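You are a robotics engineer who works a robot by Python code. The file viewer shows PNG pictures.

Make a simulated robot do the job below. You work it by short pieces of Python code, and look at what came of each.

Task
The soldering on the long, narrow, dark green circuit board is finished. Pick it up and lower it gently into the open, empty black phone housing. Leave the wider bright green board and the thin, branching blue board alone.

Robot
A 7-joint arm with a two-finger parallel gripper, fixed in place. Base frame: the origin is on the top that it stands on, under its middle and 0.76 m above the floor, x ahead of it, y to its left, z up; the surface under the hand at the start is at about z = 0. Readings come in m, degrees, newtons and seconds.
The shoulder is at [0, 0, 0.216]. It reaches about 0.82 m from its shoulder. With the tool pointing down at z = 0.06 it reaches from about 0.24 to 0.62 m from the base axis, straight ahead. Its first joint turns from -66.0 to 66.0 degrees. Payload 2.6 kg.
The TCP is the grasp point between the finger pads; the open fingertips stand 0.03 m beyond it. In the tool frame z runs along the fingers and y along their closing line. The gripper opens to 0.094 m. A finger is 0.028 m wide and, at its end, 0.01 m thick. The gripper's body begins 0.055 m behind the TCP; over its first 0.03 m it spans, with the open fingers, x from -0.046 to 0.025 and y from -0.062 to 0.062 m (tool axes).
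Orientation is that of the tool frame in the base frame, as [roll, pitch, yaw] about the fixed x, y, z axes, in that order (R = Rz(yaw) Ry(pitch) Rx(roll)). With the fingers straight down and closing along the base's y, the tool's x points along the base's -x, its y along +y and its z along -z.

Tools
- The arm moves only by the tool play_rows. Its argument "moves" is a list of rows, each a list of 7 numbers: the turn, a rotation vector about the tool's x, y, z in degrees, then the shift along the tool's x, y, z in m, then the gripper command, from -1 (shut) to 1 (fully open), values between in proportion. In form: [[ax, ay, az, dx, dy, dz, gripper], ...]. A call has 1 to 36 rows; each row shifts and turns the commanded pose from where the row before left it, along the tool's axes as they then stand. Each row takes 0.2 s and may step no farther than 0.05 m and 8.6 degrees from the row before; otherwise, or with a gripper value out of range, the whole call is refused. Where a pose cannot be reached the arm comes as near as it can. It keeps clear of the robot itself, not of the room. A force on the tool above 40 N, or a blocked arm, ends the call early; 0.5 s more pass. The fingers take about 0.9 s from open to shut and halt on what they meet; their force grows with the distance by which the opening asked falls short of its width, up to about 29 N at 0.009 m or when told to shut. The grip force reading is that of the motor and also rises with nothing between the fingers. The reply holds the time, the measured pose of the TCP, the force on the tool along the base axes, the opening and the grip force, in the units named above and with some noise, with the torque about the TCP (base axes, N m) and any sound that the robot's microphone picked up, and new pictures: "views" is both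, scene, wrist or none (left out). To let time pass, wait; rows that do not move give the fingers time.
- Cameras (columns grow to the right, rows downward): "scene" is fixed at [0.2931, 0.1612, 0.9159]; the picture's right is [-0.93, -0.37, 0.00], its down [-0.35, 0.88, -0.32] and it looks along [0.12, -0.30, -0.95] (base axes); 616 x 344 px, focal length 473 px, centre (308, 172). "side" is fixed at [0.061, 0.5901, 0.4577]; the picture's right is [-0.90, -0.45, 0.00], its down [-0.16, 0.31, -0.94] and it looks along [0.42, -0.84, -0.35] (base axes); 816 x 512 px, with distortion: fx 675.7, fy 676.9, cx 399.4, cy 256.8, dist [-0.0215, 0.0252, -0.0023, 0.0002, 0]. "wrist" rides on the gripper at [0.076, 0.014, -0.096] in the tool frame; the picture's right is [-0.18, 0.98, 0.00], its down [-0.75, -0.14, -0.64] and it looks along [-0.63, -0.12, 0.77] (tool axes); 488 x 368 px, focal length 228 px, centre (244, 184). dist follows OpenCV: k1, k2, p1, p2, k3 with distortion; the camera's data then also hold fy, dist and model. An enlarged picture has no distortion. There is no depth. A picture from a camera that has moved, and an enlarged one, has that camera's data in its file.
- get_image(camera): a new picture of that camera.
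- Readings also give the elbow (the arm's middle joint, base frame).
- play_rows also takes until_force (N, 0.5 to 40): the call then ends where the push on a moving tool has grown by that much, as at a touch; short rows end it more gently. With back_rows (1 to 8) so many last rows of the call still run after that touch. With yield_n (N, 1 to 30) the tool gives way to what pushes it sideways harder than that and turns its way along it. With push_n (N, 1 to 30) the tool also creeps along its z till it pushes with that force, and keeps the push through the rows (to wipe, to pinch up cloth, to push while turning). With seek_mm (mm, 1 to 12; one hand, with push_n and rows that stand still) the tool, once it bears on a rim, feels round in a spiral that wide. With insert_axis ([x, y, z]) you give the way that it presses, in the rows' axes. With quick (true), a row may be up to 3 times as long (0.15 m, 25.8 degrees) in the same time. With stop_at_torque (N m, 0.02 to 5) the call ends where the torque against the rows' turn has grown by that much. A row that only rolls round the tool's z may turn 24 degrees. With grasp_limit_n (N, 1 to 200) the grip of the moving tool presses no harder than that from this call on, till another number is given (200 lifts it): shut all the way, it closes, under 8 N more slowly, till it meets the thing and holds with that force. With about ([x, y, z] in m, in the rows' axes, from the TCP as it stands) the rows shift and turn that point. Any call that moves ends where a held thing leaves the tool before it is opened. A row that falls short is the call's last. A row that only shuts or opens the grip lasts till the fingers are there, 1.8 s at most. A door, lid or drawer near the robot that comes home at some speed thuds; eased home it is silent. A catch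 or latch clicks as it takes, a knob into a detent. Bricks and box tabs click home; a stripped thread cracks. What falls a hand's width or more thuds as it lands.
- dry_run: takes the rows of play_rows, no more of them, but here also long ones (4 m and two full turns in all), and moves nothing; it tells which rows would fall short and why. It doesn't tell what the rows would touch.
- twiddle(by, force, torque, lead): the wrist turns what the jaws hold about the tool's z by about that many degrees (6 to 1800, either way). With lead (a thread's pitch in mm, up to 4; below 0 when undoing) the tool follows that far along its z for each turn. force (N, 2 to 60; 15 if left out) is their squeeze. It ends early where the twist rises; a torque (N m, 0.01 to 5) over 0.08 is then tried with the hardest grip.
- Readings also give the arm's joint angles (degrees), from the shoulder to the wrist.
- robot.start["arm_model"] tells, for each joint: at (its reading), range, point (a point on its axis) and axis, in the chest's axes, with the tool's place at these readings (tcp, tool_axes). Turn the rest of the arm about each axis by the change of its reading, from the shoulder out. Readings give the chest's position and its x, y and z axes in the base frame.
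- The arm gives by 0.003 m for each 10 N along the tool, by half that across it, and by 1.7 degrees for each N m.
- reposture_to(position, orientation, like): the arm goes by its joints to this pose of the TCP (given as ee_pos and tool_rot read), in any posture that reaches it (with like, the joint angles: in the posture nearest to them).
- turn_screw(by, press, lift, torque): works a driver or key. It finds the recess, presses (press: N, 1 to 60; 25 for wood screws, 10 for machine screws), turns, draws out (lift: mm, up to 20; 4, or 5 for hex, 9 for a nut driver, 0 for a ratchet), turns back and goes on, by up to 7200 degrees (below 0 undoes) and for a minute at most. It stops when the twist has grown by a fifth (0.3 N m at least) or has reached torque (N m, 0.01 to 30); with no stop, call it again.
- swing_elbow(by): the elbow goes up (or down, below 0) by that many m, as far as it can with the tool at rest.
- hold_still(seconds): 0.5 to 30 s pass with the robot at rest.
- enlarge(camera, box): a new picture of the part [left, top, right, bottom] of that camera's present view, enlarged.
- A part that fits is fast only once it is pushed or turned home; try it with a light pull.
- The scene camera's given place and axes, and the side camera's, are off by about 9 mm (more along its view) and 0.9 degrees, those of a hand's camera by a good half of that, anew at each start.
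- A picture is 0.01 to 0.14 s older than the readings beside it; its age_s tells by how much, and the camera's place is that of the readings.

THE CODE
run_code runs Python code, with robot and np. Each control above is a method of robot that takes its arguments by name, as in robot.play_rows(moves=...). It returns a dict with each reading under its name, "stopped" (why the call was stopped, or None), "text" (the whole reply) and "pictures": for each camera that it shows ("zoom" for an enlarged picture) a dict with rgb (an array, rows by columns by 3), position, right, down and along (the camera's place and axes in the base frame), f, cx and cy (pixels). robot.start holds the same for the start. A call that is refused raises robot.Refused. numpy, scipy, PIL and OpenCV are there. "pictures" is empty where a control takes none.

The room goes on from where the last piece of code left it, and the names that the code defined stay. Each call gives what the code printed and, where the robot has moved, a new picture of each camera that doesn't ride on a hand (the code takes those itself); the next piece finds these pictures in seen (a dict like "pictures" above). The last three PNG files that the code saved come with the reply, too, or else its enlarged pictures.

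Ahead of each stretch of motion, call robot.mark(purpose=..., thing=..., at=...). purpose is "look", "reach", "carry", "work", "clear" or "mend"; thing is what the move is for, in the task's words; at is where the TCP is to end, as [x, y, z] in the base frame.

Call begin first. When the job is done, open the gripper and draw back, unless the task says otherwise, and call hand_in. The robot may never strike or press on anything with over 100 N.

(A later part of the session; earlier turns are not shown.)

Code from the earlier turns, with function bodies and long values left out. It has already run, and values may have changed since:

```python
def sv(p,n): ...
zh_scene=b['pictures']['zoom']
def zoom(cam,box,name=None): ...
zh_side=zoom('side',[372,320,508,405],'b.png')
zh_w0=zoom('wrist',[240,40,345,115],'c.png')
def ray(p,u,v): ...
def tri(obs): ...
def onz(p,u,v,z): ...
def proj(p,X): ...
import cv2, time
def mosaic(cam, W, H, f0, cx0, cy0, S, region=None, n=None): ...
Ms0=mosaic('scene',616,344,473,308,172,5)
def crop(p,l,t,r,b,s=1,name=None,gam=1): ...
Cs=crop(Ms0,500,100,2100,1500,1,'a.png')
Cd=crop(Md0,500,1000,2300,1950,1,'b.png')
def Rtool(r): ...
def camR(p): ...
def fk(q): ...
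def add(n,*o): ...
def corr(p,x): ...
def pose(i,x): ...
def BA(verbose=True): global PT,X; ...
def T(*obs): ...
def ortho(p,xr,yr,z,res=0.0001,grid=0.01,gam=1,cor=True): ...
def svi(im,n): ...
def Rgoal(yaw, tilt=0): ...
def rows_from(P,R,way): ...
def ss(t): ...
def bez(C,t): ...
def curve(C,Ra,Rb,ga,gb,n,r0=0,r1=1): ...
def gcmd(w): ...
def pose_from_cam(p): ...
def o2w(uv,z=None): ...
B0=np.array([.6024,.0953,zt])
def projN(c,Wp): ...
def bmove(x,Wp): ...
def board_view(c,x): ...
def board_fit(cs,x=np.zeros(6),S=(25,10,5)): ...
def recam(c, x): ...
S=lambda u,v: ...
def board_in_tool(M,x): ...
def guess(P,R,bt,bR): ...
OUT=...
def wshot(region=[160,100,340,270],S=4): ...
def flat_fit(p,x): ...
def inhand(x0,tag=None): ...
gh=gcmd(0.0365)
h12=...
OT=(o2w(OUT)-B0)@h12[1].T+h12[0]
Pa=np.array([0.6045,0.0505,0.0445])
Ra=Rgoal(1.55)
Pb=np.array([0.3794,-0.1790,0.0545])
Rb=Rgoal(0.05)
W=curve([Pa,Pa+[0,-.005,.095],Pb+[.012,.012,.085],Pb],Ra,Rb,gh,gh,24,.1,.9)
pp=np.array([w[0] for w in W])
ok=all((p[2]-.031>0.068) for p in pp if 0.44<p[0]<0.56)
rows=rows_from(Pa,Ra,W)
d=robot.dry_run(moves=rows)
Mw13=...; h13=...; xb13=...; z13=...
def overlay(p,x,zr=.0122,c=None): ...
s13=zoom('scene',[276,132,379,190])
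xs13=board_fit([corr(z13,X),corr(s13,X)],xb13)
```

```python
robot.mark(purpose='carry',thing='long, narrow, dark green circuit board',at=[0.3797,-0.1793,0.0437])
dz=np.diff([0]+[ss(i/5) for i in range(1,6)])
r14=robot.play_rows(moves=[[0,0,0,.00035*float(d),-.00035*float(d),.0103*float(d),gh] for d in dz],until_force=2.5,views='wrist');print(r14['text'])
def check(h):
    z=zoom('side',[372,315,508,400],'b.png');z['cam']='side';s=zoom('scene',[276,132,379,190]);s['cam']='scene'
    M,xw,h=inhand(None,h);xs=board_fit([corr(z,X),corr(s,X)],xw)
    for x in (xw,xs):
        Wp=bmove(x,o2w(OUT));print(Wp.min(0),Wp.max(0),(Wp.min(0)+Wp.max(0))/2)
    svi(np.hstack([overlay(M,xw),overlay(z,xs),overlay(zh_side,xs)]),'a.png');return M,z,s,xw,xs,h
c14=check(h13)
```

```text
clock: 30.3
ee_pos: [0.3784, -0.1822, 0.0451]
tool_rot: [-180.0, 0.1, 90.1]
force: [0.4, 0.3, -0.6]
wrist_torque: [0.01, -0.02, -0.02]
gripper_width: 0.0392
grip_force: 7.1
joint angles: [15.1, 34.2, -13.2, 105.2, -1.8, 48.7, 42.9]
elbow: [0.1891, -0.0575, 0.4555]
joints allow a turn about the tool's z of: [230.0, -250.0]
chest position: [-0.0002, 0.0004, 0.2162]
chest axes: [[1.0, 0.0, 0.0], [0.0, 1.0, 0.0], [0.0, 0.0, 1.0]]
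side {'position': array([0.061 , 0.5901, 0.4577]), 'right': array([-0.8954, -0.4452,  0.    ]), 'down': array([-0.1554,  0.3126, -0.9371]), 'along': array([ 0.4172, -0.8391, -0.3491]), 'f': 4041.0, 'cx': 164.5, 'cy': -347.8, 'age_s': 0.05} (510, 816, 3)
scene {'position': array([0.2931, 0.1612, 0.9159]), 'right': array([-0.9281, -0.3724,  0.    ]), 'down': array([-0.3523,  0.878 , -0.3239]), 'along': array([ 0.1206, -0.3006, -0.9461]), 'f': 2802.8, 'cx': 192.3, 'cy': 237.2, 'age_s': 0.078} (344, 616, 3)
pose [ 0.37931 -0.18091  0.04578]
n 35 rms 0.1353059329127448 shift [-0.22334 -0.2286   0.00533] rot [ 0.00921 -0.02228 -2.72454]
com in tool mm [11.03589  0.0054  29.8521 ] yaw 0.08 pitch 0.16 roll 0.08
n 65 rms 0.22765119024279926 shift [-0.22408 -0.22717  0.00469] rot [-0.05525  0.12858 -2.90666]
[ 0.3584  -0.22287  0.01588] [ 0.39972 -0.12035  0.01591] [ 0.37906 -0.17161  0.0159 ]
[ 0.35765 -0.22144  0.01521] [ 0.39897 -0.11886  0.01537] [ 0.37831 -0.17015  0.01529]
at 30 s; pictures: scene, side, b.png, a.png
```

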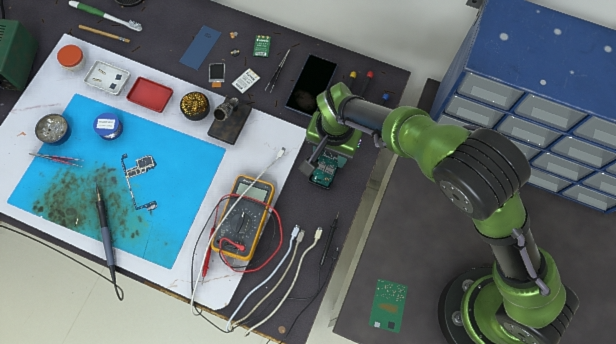

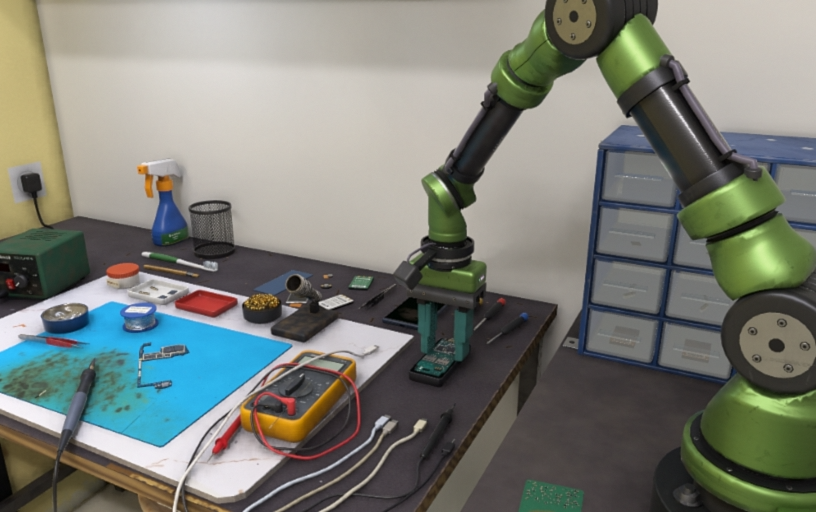

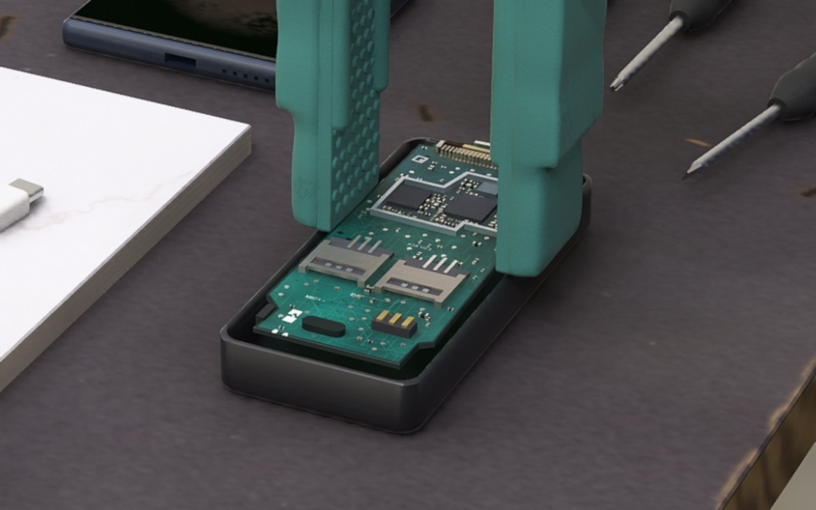

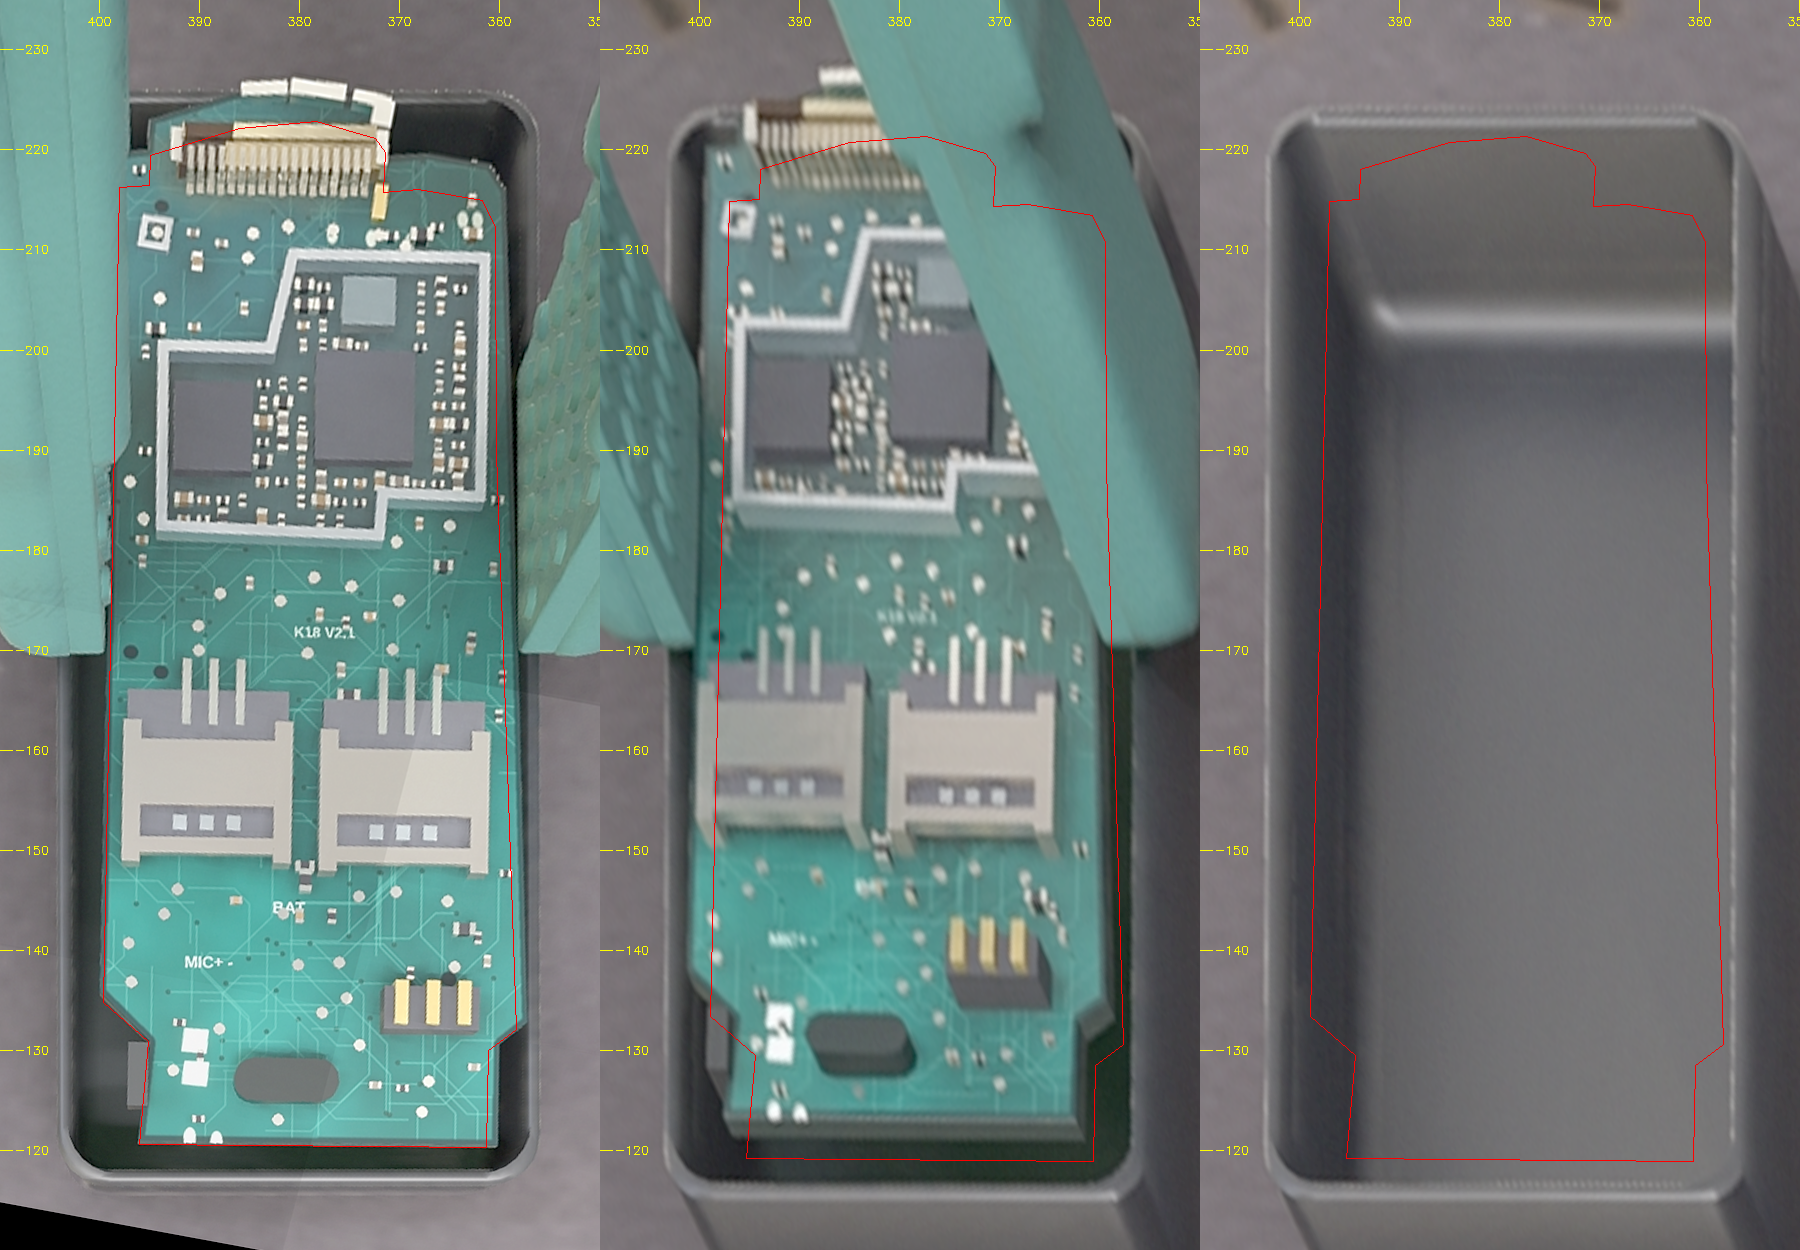

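```python
rows=[[0,0,0,.0003,.0005,.0004,gh],[0,0,0,.00025,.0005,.0004,gh],[0,0,0,0,0,.0004,gh],[0,0,0,0,0,.0003,gh]]
r15=robot.play_rows(moves=rows,until_force=2,views='wrist');print(r15['text'])
c15=check(c14[-1])
```

```text
clock: 31.5
ee_pos: [0.3798, -0.1807, 0.0437]
tool_rot: [-180.0, 0.1, 90.1]
force: [-0.2, 0.3, 0.7]
wrist_torque: [0.03, 0.0, 0.04]
gripper_width: 0.0392
grip_force: 7.8
joint angles: [15.0, 34.4, -13.2, 105.0, -1.6, 48.6, 43.0]
elbow: [0.1867, -0.0557, 0.455]
joints allow a turn about the tool's z of: [230.0, -250.0]
chest position: [-0.0002, 0.0004, 0.2162]
chest axes: [[1.0, 0.0, 0.0], [0.0, 1.0, 0.0], [0.0, 0.0, 1.0]]
side {'position': array([0.061 , 0.5901, 0.4577]), 'right': array([-0.8954, -0.4452,  0.    ]), 'down': array([-0.1554,  0.3126, -0.9371]), 'along': array([ 0.4172, -0.8391, -0.3491]), 'f': 4041.0, 'cx': 164.5, 'cy': -347.8, 'age_s': 0.053} (510, 816, 3)
scene {'position': array([0.2931, 0.1612, 0.9159]), 'right': array([-0.9281, -0.3724,  0.    ]), 'down': array([-0.3523,  0.878 , -0.3239]), 'along': array([ 0.1206, -0.3006, -0.9461]), 'f': 2802.8, 'cx': 192.3, 'cy': 237.2, 'age_s': 0.08} (344, 616, 3)
pose [ 0.38076 -0.17954  0.04441]
n 35 rms 0.13965371348450878 shift [-0.2218  -0.22716  0.00406] rot [ 0.14088  0.07777 -2.88604]
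com in tool mm [11.03201  0.00556 29.86226] yaw 0.08 pitch 0.15 roll 0.09
n 65 rms 0.21448158349592247 shift [-0.22315 -0.22648  0.00364] rot [-0.03861  0.06772 -2.89622]
[ 0.35994 -0.22142  0.0144 ] [ 0.40125 -0.11885  0.01469] [ 0.38059 -0.17014  0.01454]
[ 0.35859 -0.22075  0.01419] [ 0.3999  -0.11818  0.01429] [ 0.37924 -0.16946  0.01424]
at 32 s; pictures: scene, side, b.png, a.png
```

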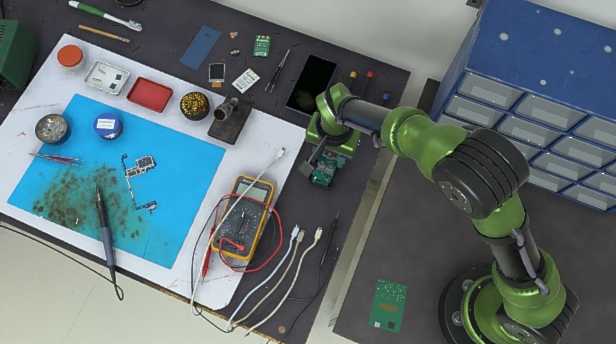

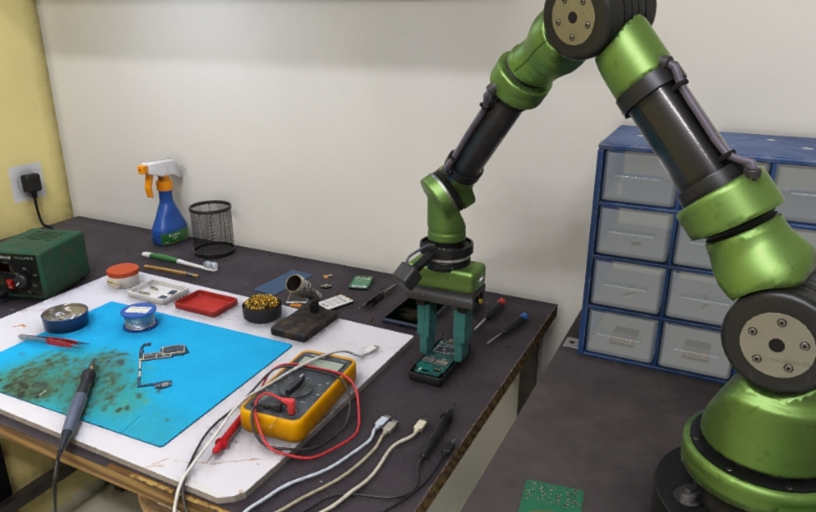

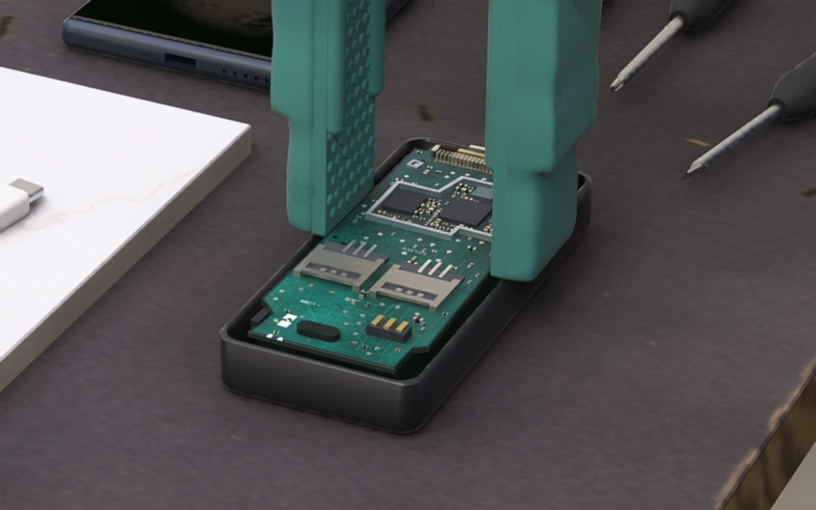

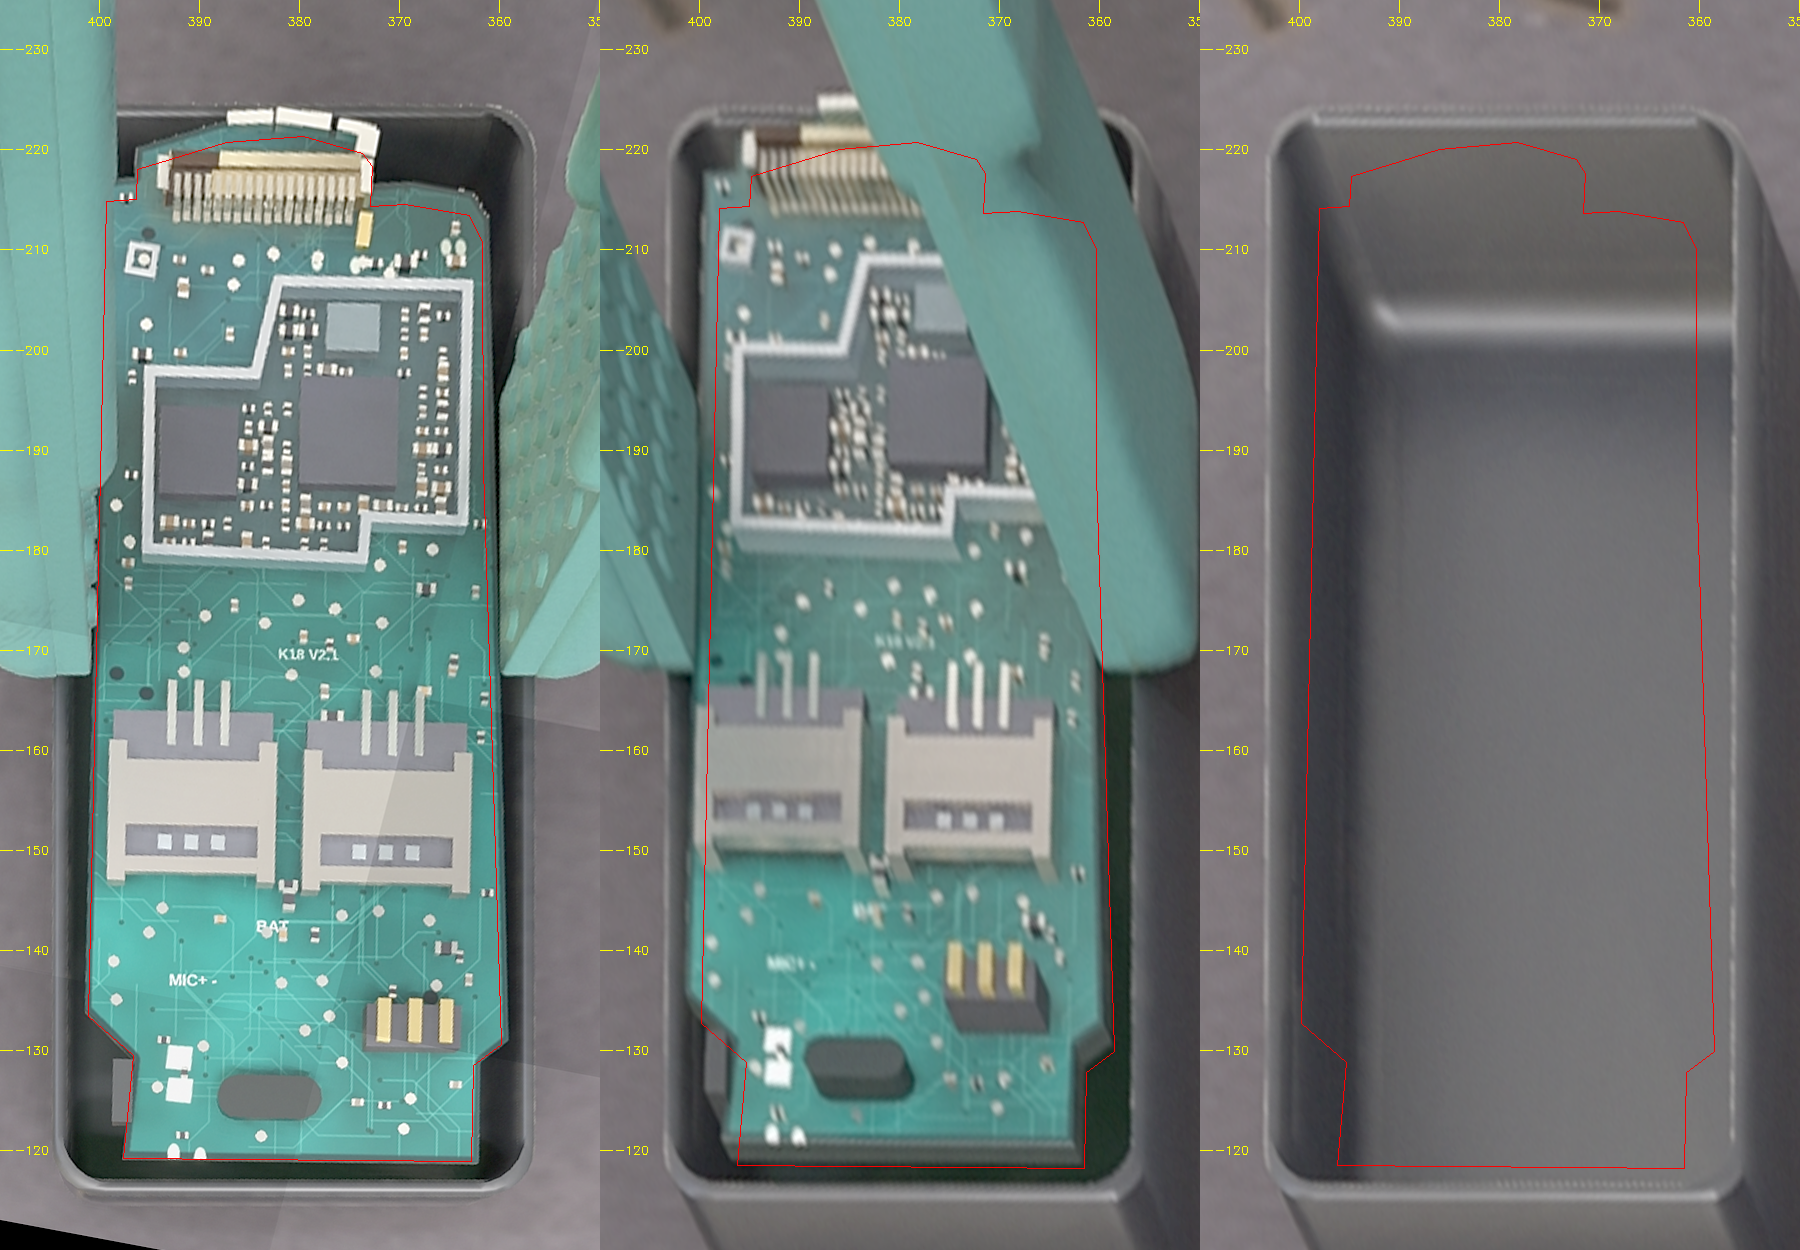

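```python
robot.mark(purpose='clear',thing='long, narrow, dark green circuit board',at=[0.380,-0.180,0.0437])
r16=robot.play_rows(moves=[[0,0,0,0,0,.0005,gh],[0,0,0,0,0,0,gcmd(0.0415)],[0,0,0,0,0,0,gcmd(0.048)]],views='wrist');print(r16['text'])
z16=zoom('side',[372,315,508,400],'b.png');z16['cam']='side'
Mw16=wshot([150,20,340,230]);sv(Mw16,'a.png')
for dzz in (-.0115,-.009,-.006):
    try:
        x=board_fit([corr(Mw16,X)],c15[3]+[0,0,dzz,0,0,0]);Wp=bmove(x,o2w(OUT));print(Wp.min(0),Wp.max(0));break
    except Exception as e: print(e)
```

```text
clock: 32.4
ee_pos: [0.3799, -0.1809, 0.0434]
tool_rot: [-180.0, 0.1, 90.1]
force: [0.3, -1.1, 0.2]
mean force: [0.15, 0.27, 1.35]
wrist_torque: [0.01, 0.0, 0.01]
gripper_width: 0.0482
grip_force: 0.0
joint angles: [15.0, 34.4, -13.2, 105.0, -1.6, 48.6, 42.9]
elbow: [0.1843, -0.0572, 0.456]
joints allow a turn about the tool's z of: [230.0, -250.0]
chest position: [-0.0002, 0.0004, 0.2162]
chest axes: [[1.0, 0.0, 0.0], [0.0, 1.0, 0.0], [0.0, 0.0, 1.0]]
side {'position': array([0.061 , 0.5901, 0.4577]), 'right': array([-0.8954, -0.4452,  0.    ]), 'down': array([-0.1554,  0.3126, -0.9371]), 'along': array([ 0.4172, -0.8391, -0.3491]), 'f': 4041.0, 'cx': 164.5, 'cy': -347.8, 'age_s': 0.088} (510, 816, 3)
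pose [ 0.38074 -0.17975  0.04412]
n 35 rms 0.14210198275596606 shift [-0.22187 -0.22731 -0.00565] rot [ 0.16785  0.09008 -2.88547]
[ 0.35987 -0.22158  0.00465] [ 0.40118 -0.11901  0.00499]
at 32 s; pictures: scene, side, b.png, a.png
```

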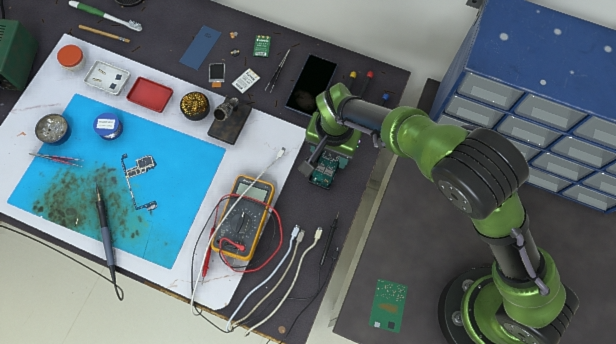

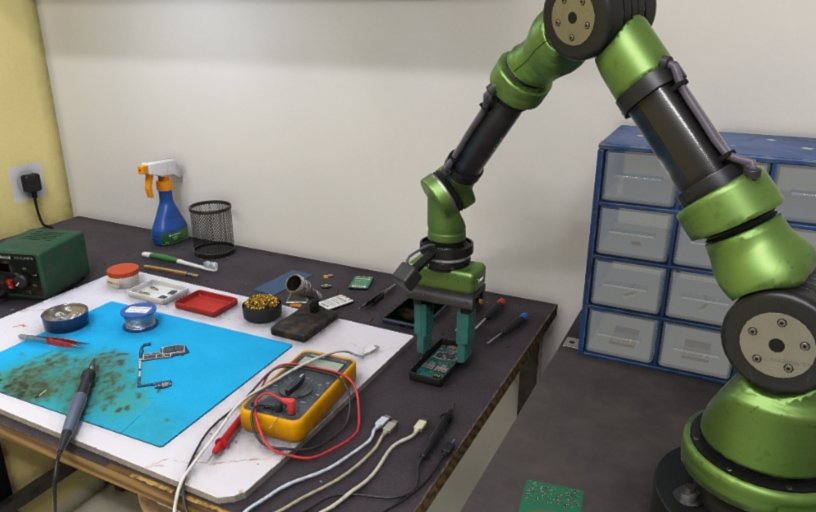

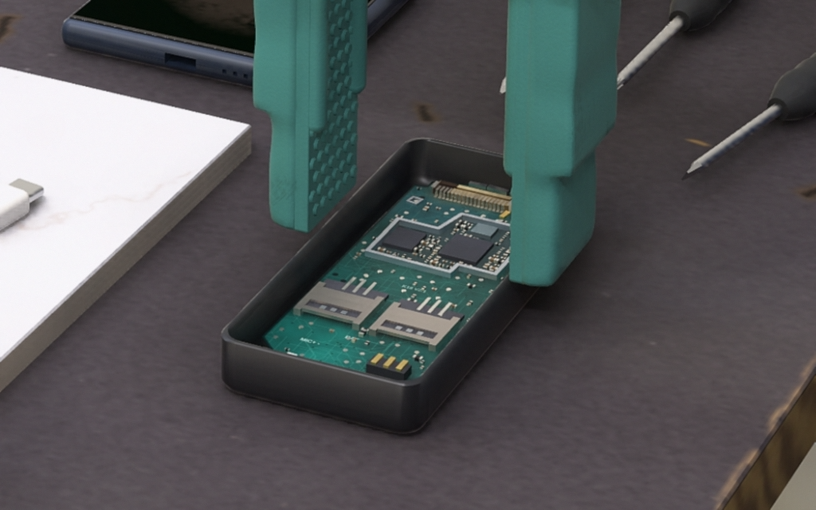

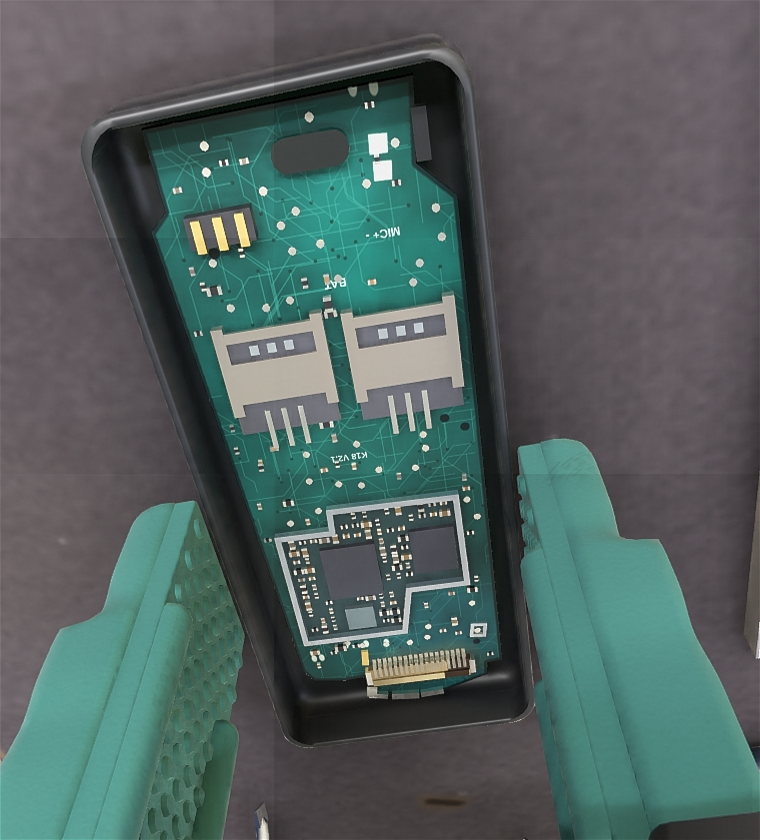

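```python
robot.mark(purpose='clear',thing='long, narrow, dark green circuit board',at=[0.380,-0.180,0.184])
n=8;dz=np.diff([0]+[.14*ss(i/n) for i in range(1,n+1)]);g0=gcmd(.048)
r17=robot.play_rows(moves=[[0,0,0,0,0,-float(d),float(g0+(1-g0)*ss(i/5))] for i,d in enumerate(dz)],views='wrist');print(r17['text'])
z17=zoom('side',[372,315,508,400],'a.png');z17['cam']='side';s17=zoom('scene',[276,132,379,190],'b.png');s17['cam']='scene'
x=board_fit([corr(z17,X),corr(s17,X)],c15[4]+[0,0,-.0097,0,0,0]);Wp=bmove(x,o2w(OUT));print(Wp.min(0),Wp.max(0))
now=robot.get_image(camera='scene')['pictures']['scene']['rgb'];svi(cv2.resize(np.vstack([robot.start['pictures']['scene']['rgb'],now]),None,fx=2,fy=2),'c.png')
```

```text
clock: 34.3
ee_pos: [0.381, -0.1775, 0.1823]
tool_rot: [179.8, 0.1, 90.1]
force: [-0.2, -0.3, -0.7]
wrist_torque: [-0.03, 0.02, 0.01]
gripper_width: 0.0935
grip_force: 0.0
joint angles: [11.8, 20.3, -16.6, 97.4, -14.3, 74.2, 39.0]
elbow: [0.1284, -0.0346, 0.4973]
joints allow a turn about the tool's z of: [230.0, -230.0]
chest position: [-0.0002, 0.0004, 0.2162]
chest axes: [[1.0, 0.0, 0.0], [0.0, 1.0, 0.0], [0.0, 0.0, 1.0]]
side {'position': array([0.061 , 0.5901, 0.4577]), 'right': array([-0.8954, -0.4452,  0.    ]), 'down': array([-0.1554,  0.3126, -0.9371]), 'along': array([ 0.4172, -0.8391, -0.3491]), 'f': 4041.0, 'cx': 164.5, 'cy': -347.8, 'age_s': 0.058} (510, 816, 3)
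scene {'position': array([0.2931, 0.1612, 0.9159]), 'right': array([-0.9281, -0.3724,  0.    ]), 'down': array([-0.3523,  0.878 , -0.3239]), 'along': array([ 0.1206, -0.3006, -0.9461]), 'f': 2802.8, 'cx': 192.3, 'cy': 237.2, 'age_s': 0.086} (344, 616, 3)
n 62 rms 0.2072487549989536 shift [-0.22314 -0.22675 -0.00609] rot [-0.01541  0.11864 -2.92293]
[ 0.3586  -0.22102  0.00443] [ 0.39991 -0.11844  0.00453]
at 34 s; pictures: scene, side, a.png, b.png, c.png
```

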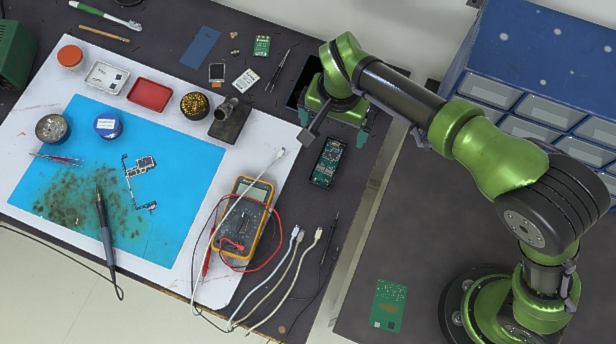

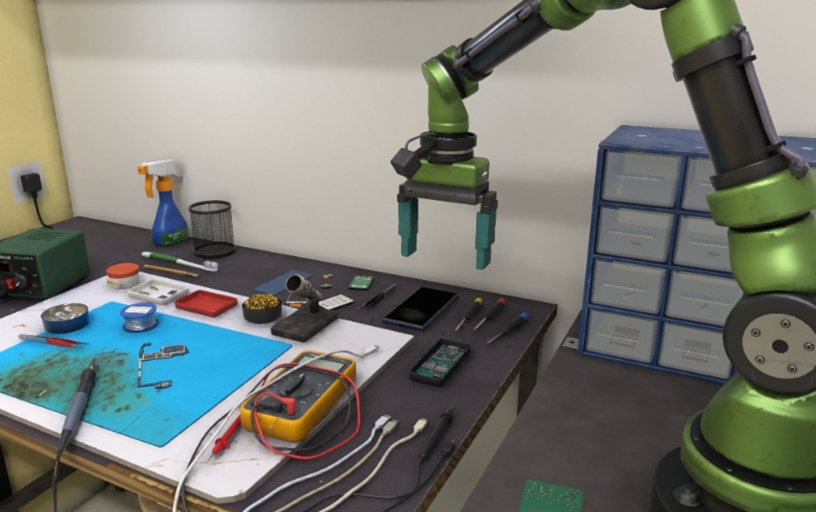

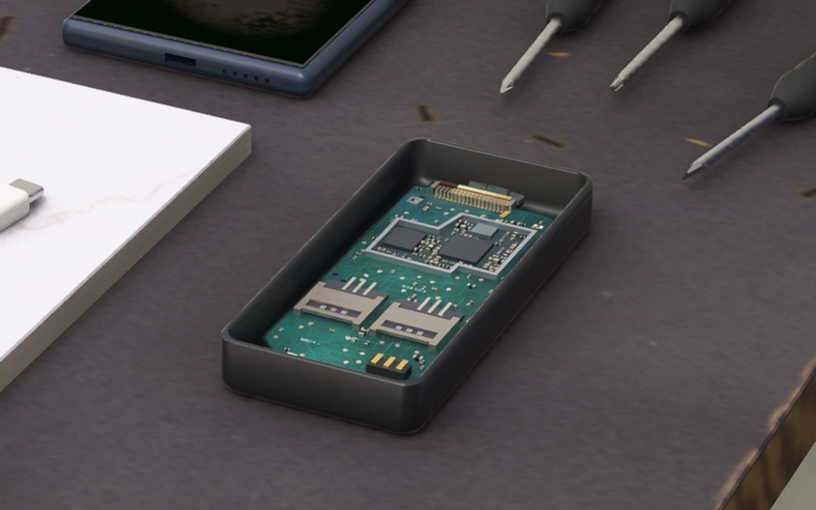

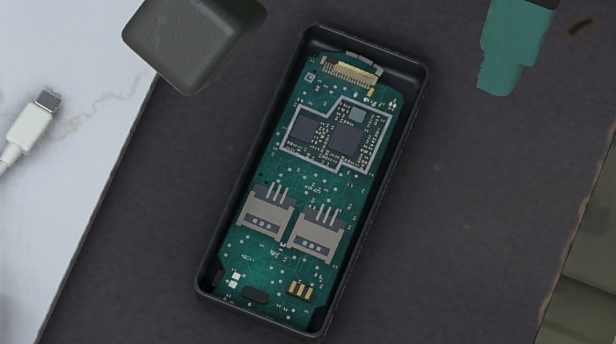

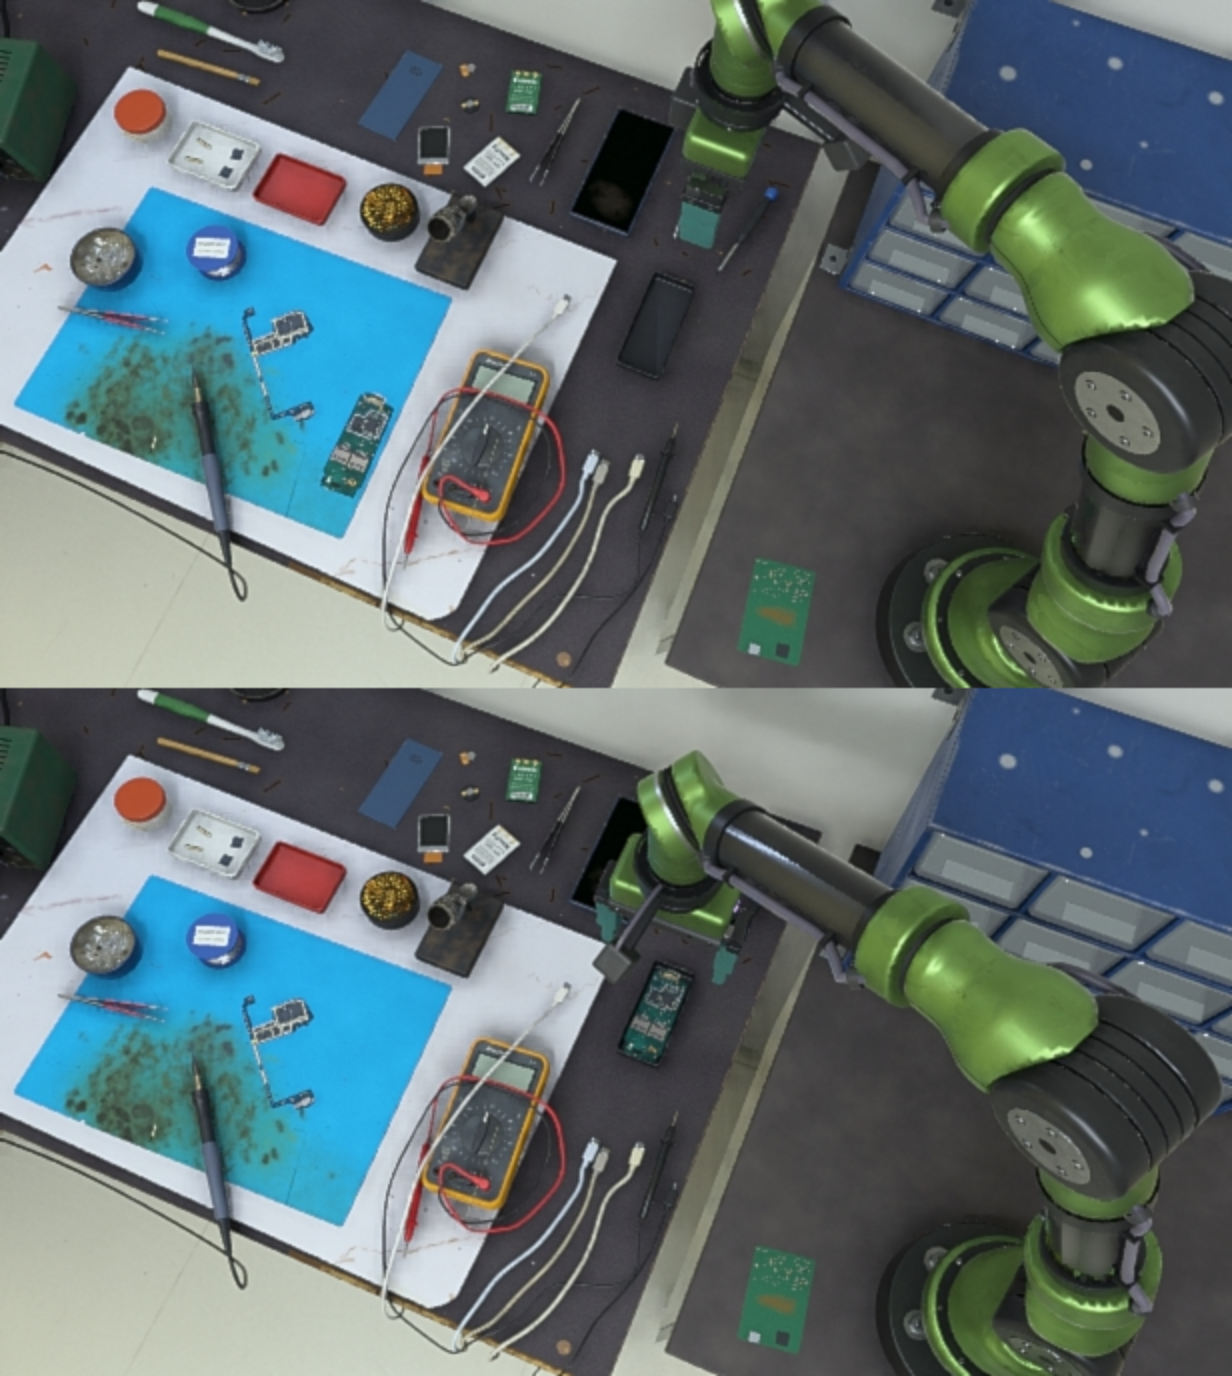

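Request:
hand_in()

```text
Handed in.
```

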